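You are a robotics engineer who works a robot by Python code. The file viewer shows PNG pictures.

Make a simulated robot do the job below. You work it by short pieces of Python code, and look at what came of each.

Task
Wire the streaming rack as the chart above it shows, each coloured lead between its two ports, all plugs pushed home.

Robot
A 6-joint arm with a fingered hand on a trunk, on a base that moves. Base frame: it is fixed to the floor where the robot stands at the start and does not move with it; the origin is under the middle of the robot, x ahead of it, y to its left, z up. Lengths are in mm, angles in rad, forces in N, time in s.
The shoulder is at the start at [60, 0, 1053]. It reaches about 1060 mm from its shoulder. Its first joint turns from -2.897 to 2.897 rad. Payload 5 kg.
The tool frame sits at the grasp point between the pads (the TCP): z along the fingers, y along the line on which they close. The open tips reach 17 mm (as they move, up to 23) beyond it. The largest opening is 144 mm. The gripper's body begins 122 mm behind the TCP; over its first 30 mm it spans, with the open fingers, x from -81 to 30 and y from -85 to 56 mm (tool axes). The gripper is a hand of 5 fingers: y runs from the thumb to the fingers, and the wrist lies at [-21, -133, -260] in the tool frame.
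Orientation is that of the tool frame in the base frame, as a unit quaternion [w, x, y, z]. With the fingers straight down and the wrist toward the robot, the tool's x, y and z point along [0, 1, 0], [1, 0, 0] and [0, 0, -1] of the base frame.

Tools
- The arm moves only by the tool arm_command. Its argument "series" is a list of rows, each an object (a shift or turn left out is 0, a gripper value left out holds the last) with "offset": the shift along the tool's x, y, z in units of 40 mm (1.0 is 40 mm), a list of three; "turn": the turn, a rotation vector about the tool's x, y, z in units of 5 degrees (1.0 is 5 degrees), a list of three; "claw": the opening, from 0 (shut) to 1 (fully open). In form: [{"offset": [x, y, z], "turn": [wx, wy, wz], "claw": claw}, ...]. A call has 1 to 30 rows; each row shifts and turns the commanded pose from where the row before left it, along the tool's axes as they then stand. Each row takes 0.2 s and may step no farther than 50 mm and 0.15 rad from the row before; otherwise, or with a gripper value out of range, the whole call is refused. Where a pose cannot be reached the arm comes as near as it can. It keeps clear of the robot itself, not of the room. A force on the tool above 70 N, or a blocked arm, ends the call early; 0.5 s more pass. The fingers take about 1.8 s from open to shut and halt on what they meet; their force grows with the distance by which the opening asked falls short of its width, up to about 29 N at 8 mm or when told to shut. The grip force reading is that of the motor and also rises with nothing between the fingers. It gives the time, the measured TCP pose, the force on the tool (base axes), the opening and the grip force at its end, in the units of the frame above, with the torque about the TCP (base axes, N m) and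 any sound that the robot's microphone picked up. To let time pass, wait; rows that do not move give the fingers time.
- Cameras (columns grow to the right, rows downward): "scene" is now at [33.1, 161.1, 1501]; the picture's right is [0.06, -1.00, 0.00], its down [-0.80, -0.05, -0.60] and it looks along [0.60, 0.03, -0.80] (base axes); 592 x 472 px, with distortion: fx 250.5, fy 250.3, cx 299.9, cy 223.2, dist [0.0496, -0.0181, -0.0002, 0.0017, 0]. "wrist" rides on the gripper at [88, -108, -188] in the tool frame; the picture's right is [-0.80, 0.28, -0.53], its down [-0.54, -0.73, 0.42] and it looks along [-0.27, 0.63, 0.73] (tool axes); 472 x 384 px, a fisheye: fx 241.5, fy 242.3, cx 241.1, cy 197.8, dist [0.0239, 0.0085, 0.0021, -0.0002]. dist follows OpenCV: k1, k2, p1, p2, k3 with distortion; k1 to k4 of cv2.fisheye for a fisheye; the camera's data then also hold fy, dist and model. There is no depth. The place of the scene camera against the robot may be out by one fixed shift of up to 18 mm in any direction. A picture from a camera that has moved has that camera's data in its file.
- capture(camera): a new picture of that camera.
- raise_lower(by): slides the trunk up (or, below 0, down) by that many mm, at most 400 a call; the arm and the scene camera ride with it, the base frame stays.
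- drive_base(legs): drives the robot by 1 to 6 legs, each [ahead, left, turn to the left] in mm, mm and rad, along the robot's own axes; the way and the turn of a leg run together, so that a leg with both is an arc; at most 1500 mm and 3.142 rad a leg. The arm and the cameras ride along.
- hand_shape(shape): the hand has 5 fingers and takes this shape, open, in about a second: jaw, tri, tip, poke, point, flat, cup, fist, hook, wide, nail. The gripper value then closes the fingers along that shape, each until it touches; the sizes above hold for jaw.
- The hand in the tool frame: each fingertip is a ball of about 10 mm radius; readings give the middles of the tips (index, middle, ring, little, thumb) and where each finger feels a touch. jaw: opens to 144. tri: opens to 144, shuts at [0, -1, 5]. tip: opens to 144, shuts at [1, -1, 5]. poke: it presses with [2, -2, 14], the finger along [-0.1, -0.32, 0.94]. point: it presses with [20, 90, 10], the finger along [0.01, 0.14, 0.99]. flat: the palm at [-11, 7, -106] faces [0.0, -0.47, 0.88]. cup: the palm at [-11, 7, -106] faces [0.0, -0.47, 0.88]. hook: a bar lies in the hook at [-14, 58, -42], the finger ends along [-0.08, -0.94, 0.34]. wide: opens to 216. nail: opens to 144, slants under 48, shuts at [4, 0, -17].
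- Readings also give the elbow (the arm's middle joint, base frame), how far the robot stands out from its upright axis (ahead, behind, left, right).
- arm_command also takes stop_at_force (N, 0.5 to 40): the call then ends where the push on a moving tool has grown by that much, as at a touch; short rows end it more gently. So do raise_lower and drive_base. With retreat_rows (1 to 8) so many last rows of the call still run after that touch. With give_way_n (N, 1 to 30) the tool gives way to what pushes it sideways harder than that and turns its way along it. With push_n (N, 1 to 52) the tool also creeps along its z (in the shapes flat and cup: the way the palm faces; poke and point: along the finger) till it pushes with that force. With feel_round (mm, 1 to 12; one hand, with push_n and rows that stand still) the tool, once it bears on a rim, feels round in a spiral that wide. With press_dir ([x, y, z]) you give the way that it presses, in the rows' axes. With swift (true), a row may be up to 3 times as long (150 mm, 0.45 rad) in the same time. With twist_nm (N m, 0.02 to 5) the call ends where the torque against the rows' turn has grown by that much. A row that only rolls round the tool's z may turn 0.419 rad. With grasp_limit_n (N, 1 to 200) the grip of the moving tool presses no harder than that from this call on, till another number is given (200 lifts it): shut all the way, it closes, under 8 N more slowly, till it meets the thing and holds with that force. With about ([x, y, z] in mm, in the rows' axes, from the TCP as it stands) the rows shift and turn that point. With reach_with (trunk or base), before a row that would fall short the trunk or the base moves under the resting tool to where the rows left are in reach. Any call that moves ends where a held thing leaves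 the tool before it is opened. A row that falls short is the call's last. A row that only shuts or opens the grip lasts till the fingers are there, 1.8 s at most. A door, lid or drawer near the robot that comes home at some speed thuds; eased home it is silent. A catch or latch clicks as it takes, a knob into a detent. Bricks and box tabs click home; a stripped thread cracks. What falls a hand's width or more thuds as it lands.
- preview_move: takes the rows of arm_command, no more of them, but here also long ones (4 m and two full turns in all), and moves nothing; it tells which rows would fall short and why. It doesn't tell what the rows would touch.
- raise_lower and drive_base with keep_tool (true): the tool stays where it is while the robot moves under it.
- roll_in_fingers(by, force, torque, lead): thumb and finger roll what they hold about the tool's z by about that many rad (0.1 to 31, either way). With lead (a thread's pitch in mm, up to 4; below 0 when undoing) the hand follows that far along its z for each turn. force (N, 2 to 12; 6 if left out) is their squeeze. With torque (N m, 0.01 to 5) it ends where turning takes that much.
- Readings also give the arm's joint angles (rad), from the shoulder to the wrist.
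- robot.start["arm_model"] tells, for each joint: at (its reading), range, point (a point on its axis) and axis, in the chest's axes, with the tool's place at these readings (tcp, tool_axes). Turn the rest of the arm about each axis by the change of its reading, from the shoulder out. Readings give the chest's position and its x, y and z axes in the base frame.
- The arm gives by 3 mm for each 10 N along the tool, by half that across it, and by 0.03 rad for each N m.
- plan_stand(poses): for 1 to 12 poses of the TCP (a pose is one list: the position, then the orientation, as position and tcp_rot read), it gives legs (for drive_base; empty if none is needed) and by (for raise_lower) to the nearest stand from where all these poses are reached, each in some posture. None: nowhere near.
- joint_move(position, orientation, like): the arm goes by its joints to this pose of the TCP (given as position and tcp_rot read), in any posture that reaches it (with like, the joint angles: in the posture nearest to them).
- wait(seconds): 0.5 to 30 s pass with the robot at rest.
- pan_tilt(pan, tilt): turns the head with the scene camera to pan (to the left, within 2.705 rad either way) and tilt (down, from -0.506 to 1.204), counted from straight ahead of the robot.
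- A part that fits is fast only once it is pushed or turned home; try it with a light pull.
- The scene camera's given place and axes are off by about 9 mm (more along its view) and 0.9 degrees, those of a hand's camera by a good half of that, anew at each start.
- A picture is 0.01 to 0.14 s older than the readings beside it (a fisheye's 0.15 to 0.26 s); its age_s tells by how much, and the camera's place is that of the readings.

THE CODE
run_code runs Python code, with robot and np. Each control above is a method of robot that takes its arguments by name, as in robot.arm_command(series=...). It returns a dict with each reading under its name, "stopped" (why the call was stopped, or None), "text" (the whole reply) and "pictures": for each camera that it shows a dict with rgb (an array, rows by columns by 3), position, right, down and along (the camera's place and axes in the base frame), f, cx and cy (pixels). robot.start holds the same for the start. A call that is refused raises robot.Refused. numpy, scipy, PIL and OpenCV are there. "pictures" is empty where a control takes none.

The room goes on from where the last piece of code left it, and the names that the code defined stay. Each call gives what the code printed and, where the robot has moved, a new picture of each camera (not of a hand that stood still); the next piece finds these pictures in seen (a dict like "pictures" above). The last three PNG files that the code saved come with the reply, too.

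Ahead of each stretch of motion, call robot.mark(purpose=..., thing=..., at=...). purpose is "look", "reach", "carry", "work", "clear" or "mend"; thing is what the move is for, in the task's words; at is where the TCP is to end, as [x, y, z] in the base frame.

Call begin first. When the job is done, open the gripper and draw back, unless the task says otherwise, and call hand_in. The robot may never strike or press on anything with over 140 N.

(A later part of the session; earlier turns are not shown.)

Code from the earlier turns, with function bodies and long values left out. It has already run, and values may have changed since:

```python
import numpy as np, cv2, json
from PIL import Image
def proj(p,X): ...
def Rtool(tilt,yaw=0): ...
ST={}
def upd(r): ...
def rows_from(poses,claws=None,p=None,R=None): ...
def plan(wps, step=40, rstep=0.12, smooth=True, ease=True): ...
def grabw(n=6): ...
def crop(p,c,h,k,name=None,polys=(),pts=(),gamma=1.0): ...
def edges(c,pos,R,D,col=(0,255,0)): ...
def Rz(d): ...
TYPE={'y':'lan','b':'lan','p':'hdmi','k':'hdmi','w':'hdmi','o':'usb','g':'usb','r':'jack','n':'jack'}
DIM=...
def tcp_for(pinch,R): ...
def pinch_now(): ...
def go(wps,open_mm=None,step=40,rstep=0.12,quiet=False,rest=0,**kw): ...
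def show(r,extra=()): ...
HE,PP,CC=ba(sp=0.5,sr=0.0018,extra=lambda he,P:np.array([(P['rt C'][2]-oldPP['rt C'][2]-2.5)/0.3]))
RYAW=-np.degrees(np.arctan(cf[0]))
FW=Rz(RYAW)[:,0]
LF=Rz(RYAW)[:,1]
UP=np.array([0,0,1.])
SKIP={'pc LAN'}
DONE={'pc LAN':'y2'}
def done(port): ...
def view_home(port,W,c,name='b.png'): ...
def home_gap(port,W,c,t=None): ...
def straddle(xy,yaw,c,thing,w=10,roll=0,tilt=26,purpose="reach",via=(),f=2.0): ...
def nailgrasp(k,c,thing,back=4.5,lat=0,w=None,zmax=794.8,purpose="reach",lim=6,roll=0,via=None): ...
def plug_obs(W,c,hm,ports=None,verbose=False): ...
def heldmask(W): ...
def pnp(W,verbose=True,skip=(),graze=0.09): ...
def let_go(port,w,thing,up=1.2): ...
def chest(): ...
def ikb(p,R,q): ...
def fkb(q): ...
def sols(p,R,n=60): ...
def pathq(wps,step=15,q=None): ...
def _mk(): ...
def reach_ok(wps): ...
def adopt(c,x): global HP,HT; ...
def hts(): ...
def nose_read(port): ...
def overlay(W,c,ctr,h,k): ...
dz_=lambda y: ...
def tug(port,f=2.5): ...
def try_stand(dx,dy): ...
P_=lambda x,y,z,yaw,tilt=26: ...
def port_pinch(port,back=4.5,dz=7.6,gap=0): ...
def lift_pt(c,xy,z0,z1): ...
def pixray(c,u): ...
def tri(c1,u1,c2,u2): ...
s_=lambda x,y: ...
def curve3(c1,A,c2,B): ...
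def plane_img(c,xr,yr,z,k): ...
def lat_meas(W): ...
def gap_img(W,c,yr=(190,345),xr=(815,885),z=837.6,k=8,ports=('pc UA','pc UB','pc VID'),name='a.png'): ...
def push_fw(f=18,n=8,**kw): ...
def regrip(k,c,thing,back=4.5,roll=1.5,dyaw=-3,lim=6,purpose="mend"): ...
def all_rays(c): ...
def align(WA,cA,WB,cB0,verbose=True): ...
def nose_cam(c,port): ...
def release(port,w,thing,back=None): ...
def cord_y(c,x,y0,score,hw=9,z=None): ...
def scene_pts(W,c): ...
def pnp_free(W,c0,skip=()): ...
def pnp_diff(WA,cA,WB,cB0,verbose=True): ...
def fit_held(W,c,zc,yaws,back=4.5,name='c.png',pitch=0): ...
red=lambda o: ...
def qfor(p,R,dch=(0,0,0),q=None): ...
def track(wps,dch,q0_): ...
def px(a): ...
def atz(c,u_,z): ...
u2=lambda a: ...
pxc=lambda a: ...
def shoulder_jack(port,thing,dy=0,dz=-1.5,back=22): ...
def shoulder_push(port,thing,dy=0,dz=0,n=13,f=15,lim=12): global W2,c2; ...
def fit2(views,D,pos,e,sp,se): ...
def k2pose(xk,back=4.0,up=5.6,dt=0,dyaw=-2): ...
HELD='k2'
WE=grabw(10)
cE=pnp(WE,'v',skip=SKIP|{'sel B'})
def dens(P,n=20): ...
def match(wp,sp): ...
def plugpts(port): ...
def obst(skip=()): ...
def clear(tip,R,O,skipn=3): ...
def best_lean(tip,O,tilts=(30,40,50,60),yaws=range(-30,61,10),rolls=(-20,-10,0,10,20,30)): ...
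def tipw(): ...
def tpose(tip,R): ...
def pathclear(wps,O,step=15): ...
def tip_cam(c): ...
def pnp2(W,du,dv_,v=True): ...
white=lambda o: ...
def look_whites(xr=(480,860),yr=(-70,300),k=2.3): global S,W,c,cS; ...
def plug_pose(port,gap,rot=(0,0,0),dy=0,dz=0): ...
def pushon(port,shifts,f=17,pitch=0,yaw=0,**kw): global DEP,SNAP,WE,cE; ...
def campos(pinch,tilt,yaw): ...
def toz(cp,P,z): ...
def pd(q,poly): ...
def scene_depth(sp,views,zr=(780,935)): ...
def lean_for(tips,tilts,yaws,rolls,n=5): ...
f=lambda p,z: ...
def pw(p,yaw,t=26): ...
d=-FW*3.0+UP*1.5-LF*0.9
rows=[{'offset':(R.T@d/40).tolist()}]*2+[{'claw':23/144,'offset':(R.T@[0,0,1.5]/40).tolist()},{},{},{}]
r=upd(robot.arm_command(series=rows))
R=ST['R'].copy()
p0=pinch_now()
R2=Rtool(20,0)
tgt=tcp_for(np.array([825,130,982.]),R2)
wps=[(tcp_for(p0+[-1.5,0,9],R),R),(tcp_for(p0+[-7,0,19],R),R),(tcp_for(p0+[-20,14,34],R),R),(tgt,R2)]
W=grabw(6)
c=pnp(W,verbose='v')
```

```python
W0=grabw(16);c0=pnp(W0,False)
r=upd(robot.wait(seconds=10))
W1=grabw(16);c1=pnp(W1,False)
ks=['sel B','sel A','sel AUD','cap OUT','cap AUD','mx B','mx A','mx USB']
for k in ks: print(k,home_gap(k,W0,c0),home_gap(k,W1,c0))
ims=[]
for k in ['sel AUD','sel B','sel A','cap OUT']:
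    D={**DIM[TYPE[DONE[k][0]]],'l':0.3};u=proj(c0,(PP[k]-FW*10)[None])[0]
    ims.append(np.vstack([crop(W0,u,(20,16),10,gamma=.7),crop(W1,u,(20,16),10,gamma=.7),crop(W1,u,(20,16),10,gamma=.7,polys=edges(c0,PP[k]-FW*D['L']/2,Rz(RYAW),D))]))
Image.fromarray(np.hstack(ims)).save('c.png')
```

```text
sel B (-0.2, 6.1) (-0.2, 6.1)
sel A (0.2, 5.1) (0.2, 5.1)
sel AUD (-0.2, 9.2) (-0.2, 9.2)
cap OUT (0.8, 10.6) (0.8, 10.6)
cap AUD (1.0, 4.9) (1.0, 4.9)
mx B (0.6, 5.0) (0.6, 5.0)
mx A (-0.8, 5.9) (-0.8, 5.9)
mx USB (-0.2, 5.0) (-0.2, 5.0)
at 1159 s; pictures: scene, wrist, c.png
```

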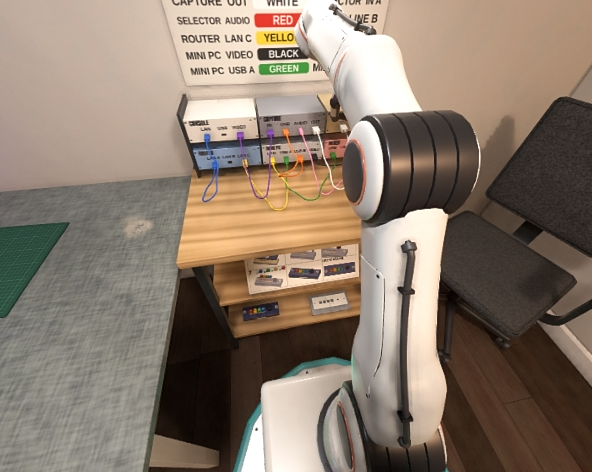

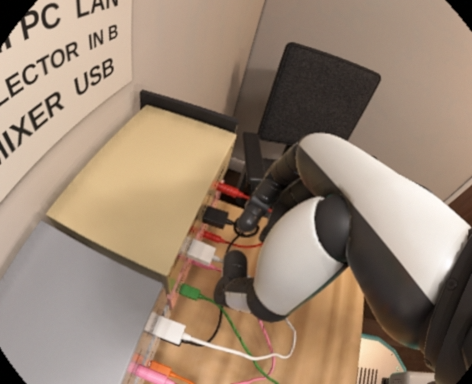

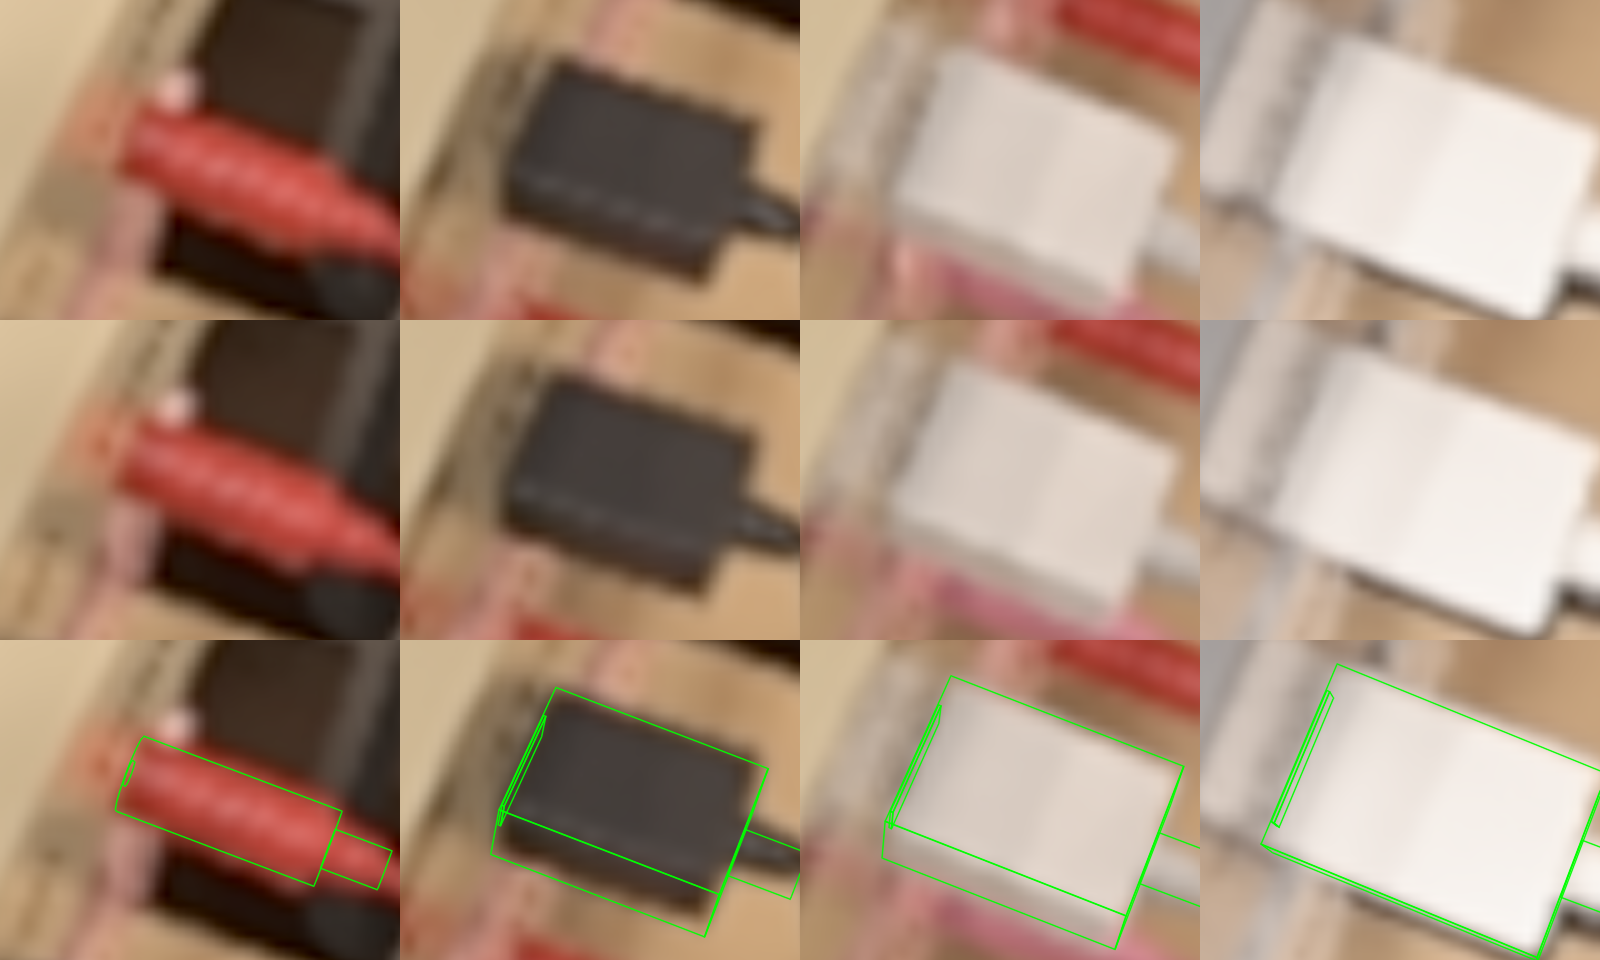

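```python
print(c0['position'].round(1))
from scipy.ndimage import map_coordinates
def prof(W,c,X0,ts):
    U=proj(c,X0[None]+FW[None]*ts[:,None]);im=W['rgb'].astype(float)
    return np.stack([map_coordinates(im[...,k],[U[:,1],U[:,0]],order=3) for k in range(3)],1)
ts=np.arange(-8,8.01,.1)
for y in [20,45,60,75,100,115,150,165,200,215,240,255,270]:
    X0=PP['sel B']+LF*(y-PP['sel B'][1]);X0[2]=976
    P_=np.mean([prof(W1,c0,X0+LF*d,ts) for d in np.arange(-5,5.1,1)],0)
    g=np.linalg.norm(np.gradient(P_,axis=0),axis=1)*10
    m=(abs(ts)<4);i=np.argmax(g*m);print(y,round(ts[i],1),round(g[i],1))
lines=[proj(c0,np.array([PP['sel B']+LF*d+UP*(z-PP['sel B'][2]) for d in np.arange(-80,220,10.)])) for z in (976,)]
Image.fromarray(crop(W1,np.array([185,270]),(75,112),5,gamma=.9,polys=lines)).save('c.png')
```

```text
[ 840.3  241.1 1173.7]
20 -3.7 51.7
45 1.3 32.4
60 1.1 35.0
75 1.4 29.2
100 1.6 24.5
115 1.2 68.9
150 1.5 27.5
165 1.1 52.6
200 1.8 29.0
215 1.8 25.4
240 1.9 26.8
255 -2.6 37.6
270 -2.7 37.6
Traceback (most recent call last):
  File "code482", line 13, in <module>
    Image.fromarray(crop(W1,np.array([185,270]),(75,112),5,gamma=.9,polys=lines)).save('c.png')
                    ~~~~^^^^^^^^^^^^^^^^^^^^^^^^^^^^^^^^^^^^^^^^^^^^^^^^^^^^^^^^
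  File "code12", line 9, in crop
    for pl,col in polys:
        ^^^^^^
ValueError: too many values to unpack (expected 2)
at 1159 s; pictures: none, as the robot has not moved
```

```python
def topedge(W,c,ys=(45,60,75,100,115,150,165)):
    o=[]
    for y in ys:
        X0=PP['sel B']+LF*(y-PP['sel B'][1]);X0[2]=976
        P_=np.mean([prof(W,c,X0+LF*d,ts) for d in np.arange(-5,5.1,1)],0)
        g=np.linalg.norm(np.gradient(P_,axis=0),axis=1)*10
        i=np.argmax(g*(abs(ts-1)<2.5));o.append(round(float(ts[i]),1))
    return o
def rearedge(W,c,k,dy=-6.5,t=None):
    D=DIM[TYPE[DONE[k][0]]];X0=PP[k]-FW*D['L']+UP*D['H']/2
    P_=np.mean([prof(W,c,X0+LF*d,ts) for d in np.arange(dy-1,dy+1.1,.5)],0)
    g=np.linalg.norm(np.gradient(P_,axis=0),axis=1)*10
    i=np.argmax(g*(abs(ts)<4));return round(float(-ts[i]),1)
print('pushed  cam',cE['position'].round(1),'top',topedge(WE,cE),'rear gap',rearedge(WE,cE,'sel B'))
print('now     cam',c0['position'].round(1),'top',topedge(W1,c0),'rear gap',[(k,rearedge(W1,c0,k)) for k in('sel B','sel A','cap OUT')])
print('cap top',topedge(W1,c0,(200,215,240,255,270,285)))
for k,v in DONE.items(): print(k,v if len(str(v))<80 else v[0],PP[k].round(1),round(float((PP[k]-PP['sel B'])@FW),2))
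```

```text
pushed  cam [ 872.2  186.7 1139.3] top [-0.5, -0.4, -0.0, -0.2, -0.2, 0.5, -0.3] rear gap 0.2
now     cam [ 840.3  241.1 1173.7] top [1.3, 1.1, 1.4, 1.6, 1.2, 1.5, 1.1] rear gap [('sel B', -0.7), ('sel A', -0.1), ('cap OUT', -0.6)]
cap top [1.8, 1.8, 1.9, 1.6, 1.6, 2.7]
pc LAN y2 [869.6 368.4 833.1] 0.01
rt C y1 [867.9 459.2 832.8] 0.1
pc VID k1 [872.6 224.8 833.3] 0.13
pc UA g1 [870.6 320.5 833.2] -0.0
cap IN p2 [869.8 368.5 927.7] 0.17
con VID p1 [868.  459.3 927.5] 0.2
rt A b1 [866.  554.9 832.6] 0.08
con LAN b2 [866.  555.  927.4] 0.07
pc UB o1 [871.6 272.5 833.2] 0.12
cap USB o2 [870.6 320.6 927.9] 0.03
mx A n2 [874.8 109.9 833.5] 0.11
cap AUD n1 [871.5 272.7 928. ] -0.01
mx USB g2 [873.9 157.7 833.5] 0.1
mx B r1 [875.8  62.  833.6] 0.11
sel AUD r2 [876.1  38.2 928.5] -0.02
sel A w2 [874.2 134.  928.3] -0.09
cap OUT w1 [872.5 224.8 928.1] 0.01
sel B k2 [875.2  86.2 928.4] 0.0
at 1159 s; pictures: none, as the robot has not moved
```

```python
for k in ['pc VID','mx USB','mx B','sel AUD']:
    print(k,home_gap(k,WE,cE))
ims=[]
for k,W_,c_ in [('pc VID',WE,cE),('mx USB',WE,cE),('pc VID',W1,c0),('pc UB',W1,c0)]:
    D={**DIM[TYPE[DONE[k][0]]],'l':0.3};u=proj(c_,(PP[k]-FW*12)[None])[0];u[1]=min(u[1],383-17);print(u)
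    ims.append(np.vstack([crop(W_,u,(20,16),10,gamma=.7),crop(W_,u,(20,16),10,gamma=.7,polys=edges(c_,PP[k]-FW*D['L']/2,Rz(RYAW),D))]))
Image.fromarray(np.hstack(ims)).save('c.png')
```

```text
pc VID (2.3, 25.9)
mx USB (0.5, 5.0)
mx B (0.5, 5.2)
sel AUD (0.2, 7.3)
[197.73057179 366.        ]
[212.43710059 325.8510654 ]
[170.53022709 336.07489821]
[157.62642273 366.        ]
at 1159 s; pictures: c.png
```

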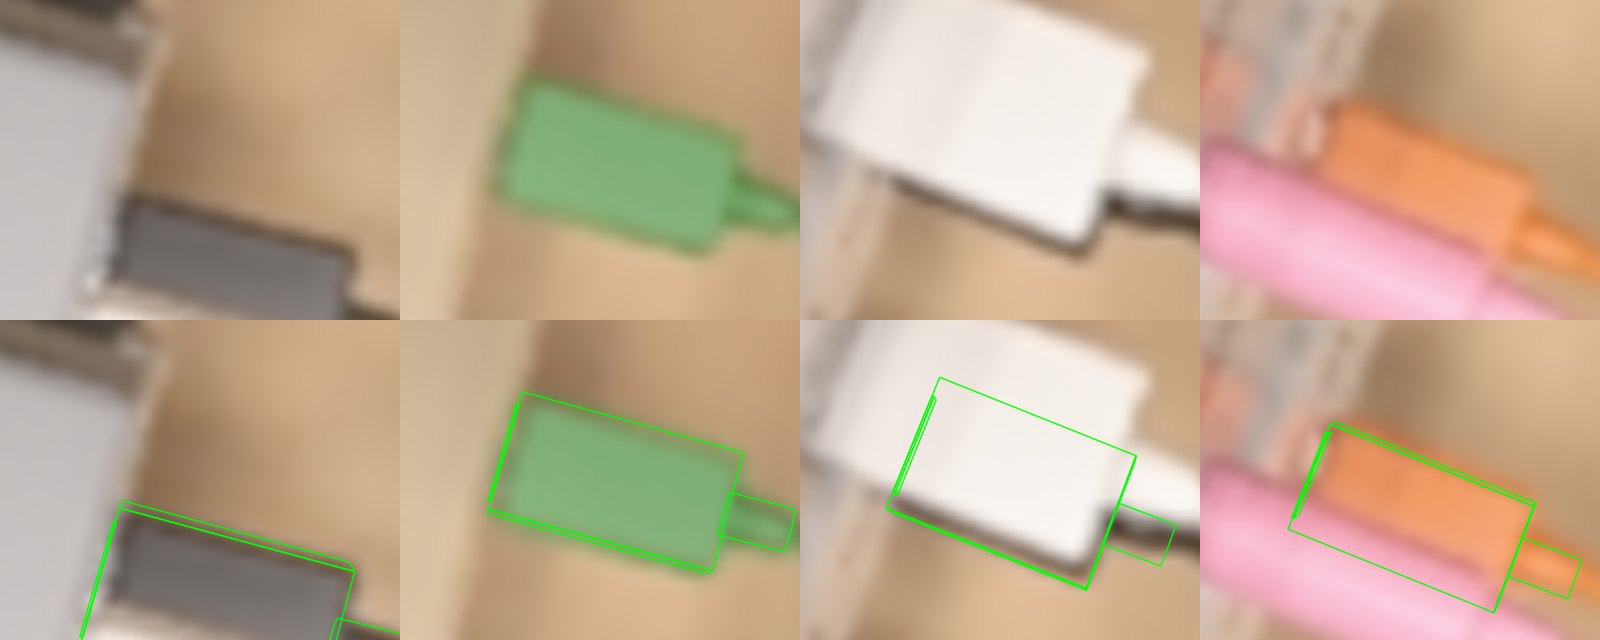

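```python
R3=Rtool(32,8)
tgt=tcp_for(np.array([610,20,1010.]),R3)
mid=tcp_for(np.array([760,100,1000.]),Rtool(23,2))
poses=plan([(mid,Rtool(23,2)),(tgt,R3)],35,0.12)
rows=rows_from(poses,[None,1.0]+[None]*(len(poses)-2))+[{}]*3
print(len(rows),robot.preview_move(series=rows)['text'])
```

```text
11 every row is in reach
fingertips at the last pose, as now bent (base frame): [[612.0, -4.0, 1008.0], [569.0, 18.0, 1043.0], [543.0, 20.0, 1041.0], [524.0, 18.0, 1040.0], [605.0, 42.0, 1010.0]]
at 1159 s; pictures: scene, wrist
```

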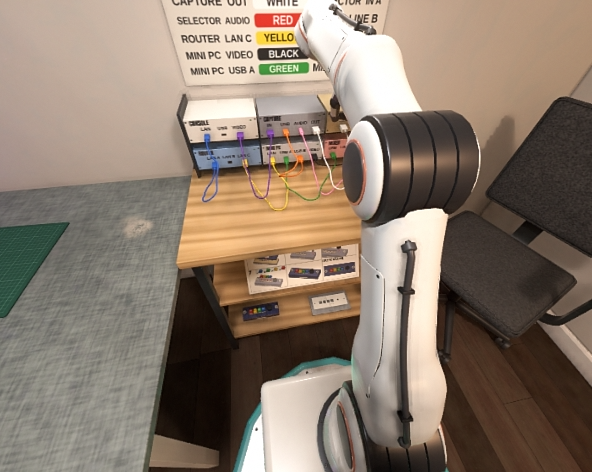

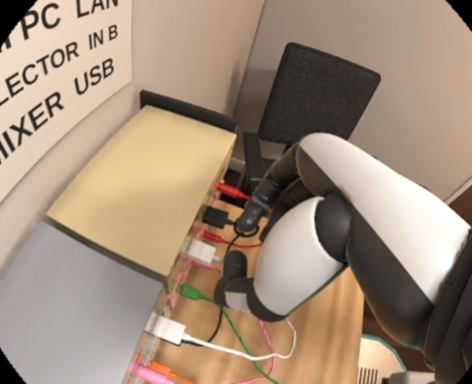

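```python
robot.mark(purpose="clear",thing="the wired rack",at=tgt.round().tolist())
r=upd(robot.arm_command(series=rows));show(r);print(r['text'])
WF=grabw(10);cF=pnp(WF)
SF=[robot.capture(camera='scene')['pictures']['scene'] for i in range(8)]
S=dict(SF[0]);S['rgb']=np.mean([s['rgb'] for s in SF],0).astype(np.uint8)
Image.fromarray(crop(S,np.array([290,160]),(125,85),6)).save('s.png')
u=proj(cF,np.array([[850,130,880.]]))[0];print(u)
Image.fromarray(crop(WF,u,(120,130),4,gamma=.8)).save('c.png')
```

```text
t 1160.8 pinch [ 608.2   19.4 1010.7] tilt 32.0 yaw 7.9 roll -0.2 F [0.3, -0.6, 0.0] open 134.6 gf 0.0 tips [0.7, 80.4, 4.1] [0.6, -82.9, 1.8] stop None
    mean force: [-0.44, -0.41, -0.43]
time: 1160.8
position: [614.8, 20.1, 994.4]
tcp_rot: [-0.021, 0.959, 0.066, 0.275]
contact_force: [0.3, -0.6, 0.0]
mean force: [-0.44, -0.41, -0.43]
torque: [-0.02, -0.01, 0.01]
opening: 134.6
grasp_force: 0.0
shape: nail
fingertips: [[0.7, 80.4, 4.1], [-12.5, -4.1, -66.6], [-35.2, -10.2, -78.7], [-51.1, -11.3, -88.2], [0.6, -82.9, 1.8]]
joint angles: [0.454, -0.321, 0.0, 1.957, -0.625, 0.88, 1.127]
elbow: [69.8, 306.6, 1189.7]
joints allow a turn about the tool's z of: [3.316, -0.349]
trunk travel left (down, up): [-253.0, 337.0]
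robot x, y, heading: [76.4, 273.3, 0.001]
stands out: [564.0, 319.0, 319.0, 350.0]
chest position: [77.3, 275.2, 842.9]
chest axes: [[1.0, 0.0046, -0.0002], [-0.0046, 1.0, 0.0], [0.0002, 0.0, 1.0]]
head pan, tilt: [-0.178, 0.798]
pnp n 4 shift px [0.98 0.61] d [-0.5 -0.4 -0.3] [ 0.8 -1.9  1.4] rms 0.09
[ 72.45477317 272.79940106]
at 1175 s; pictures: scene, wrist, s.png, c.png
```

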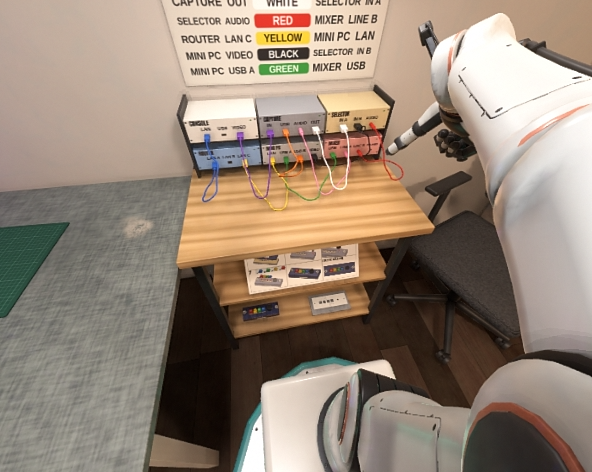

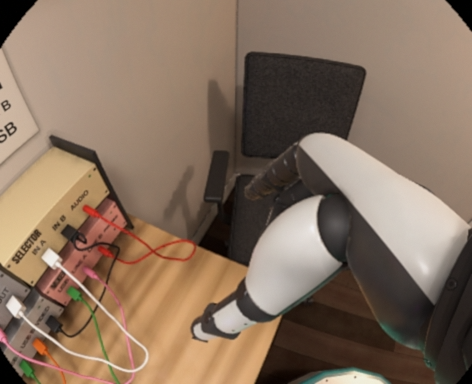

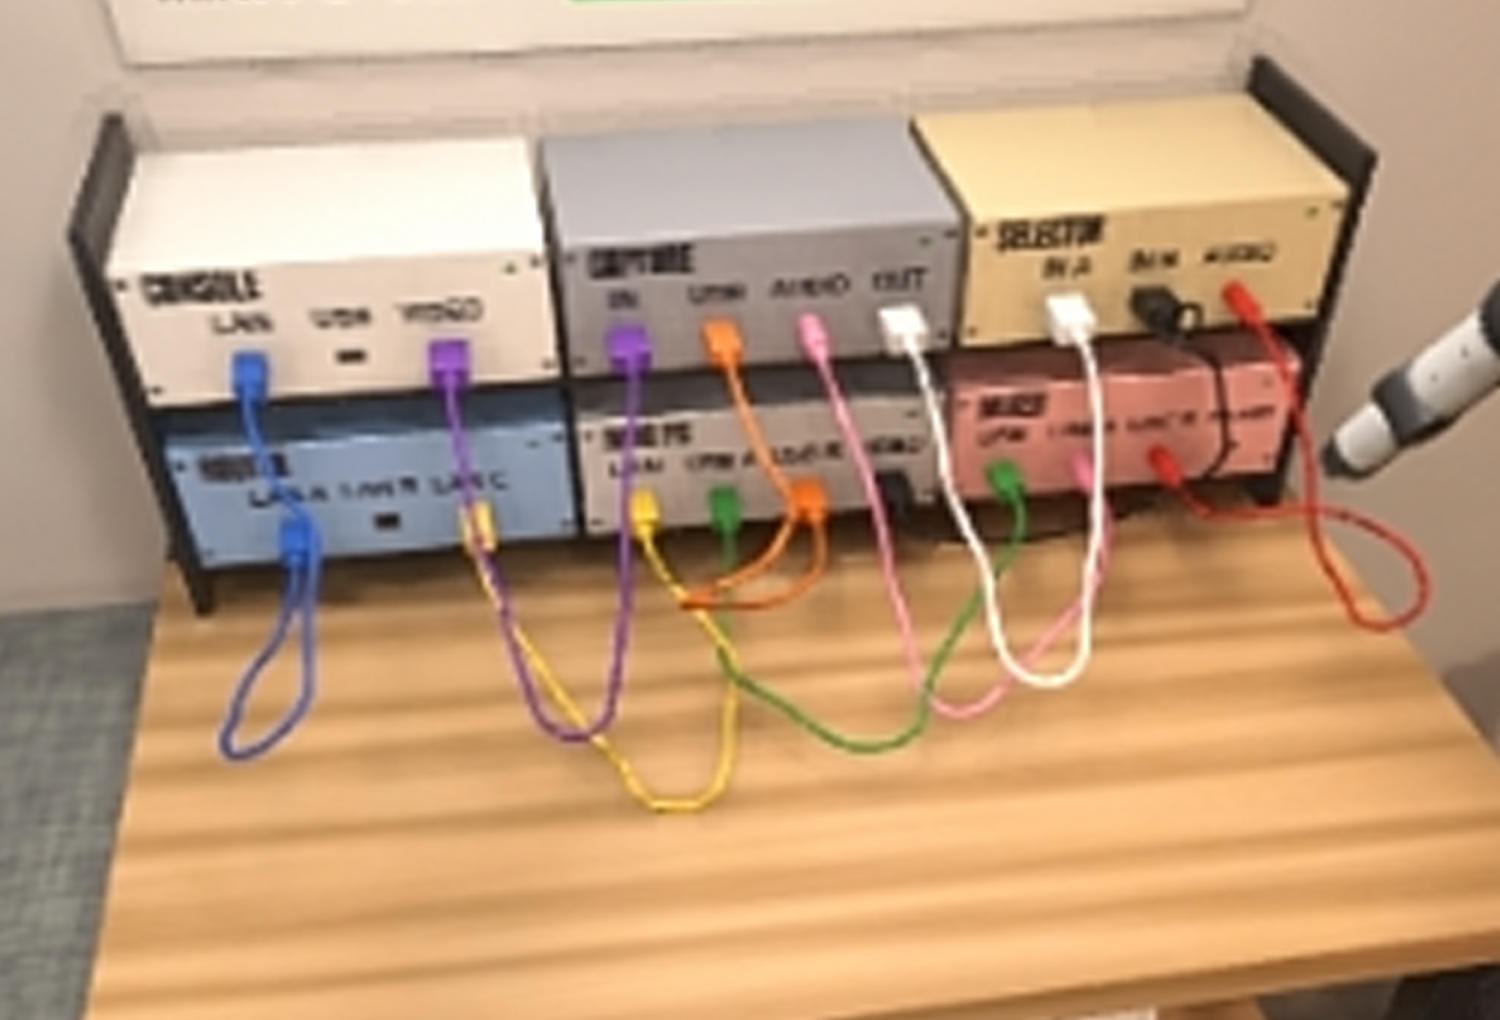

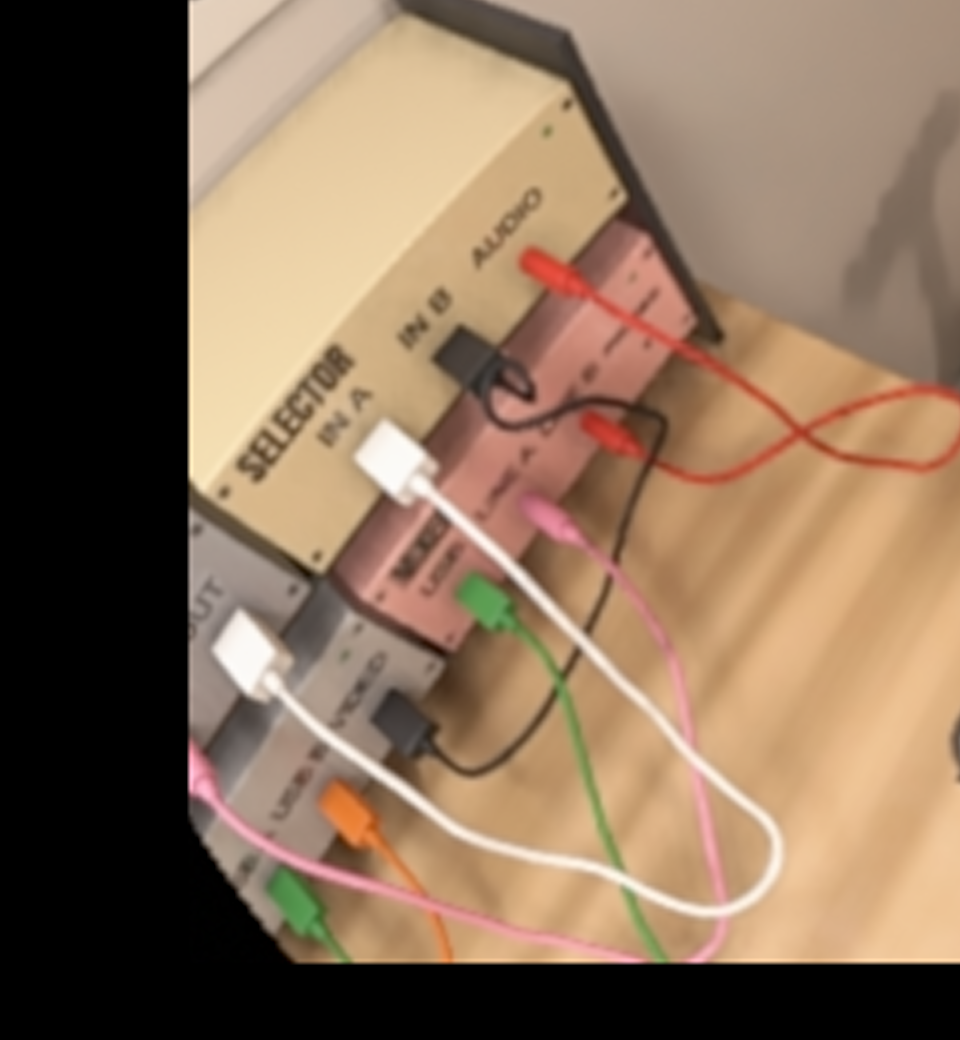

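Request:
hand_in()

```text
Handed in.
```

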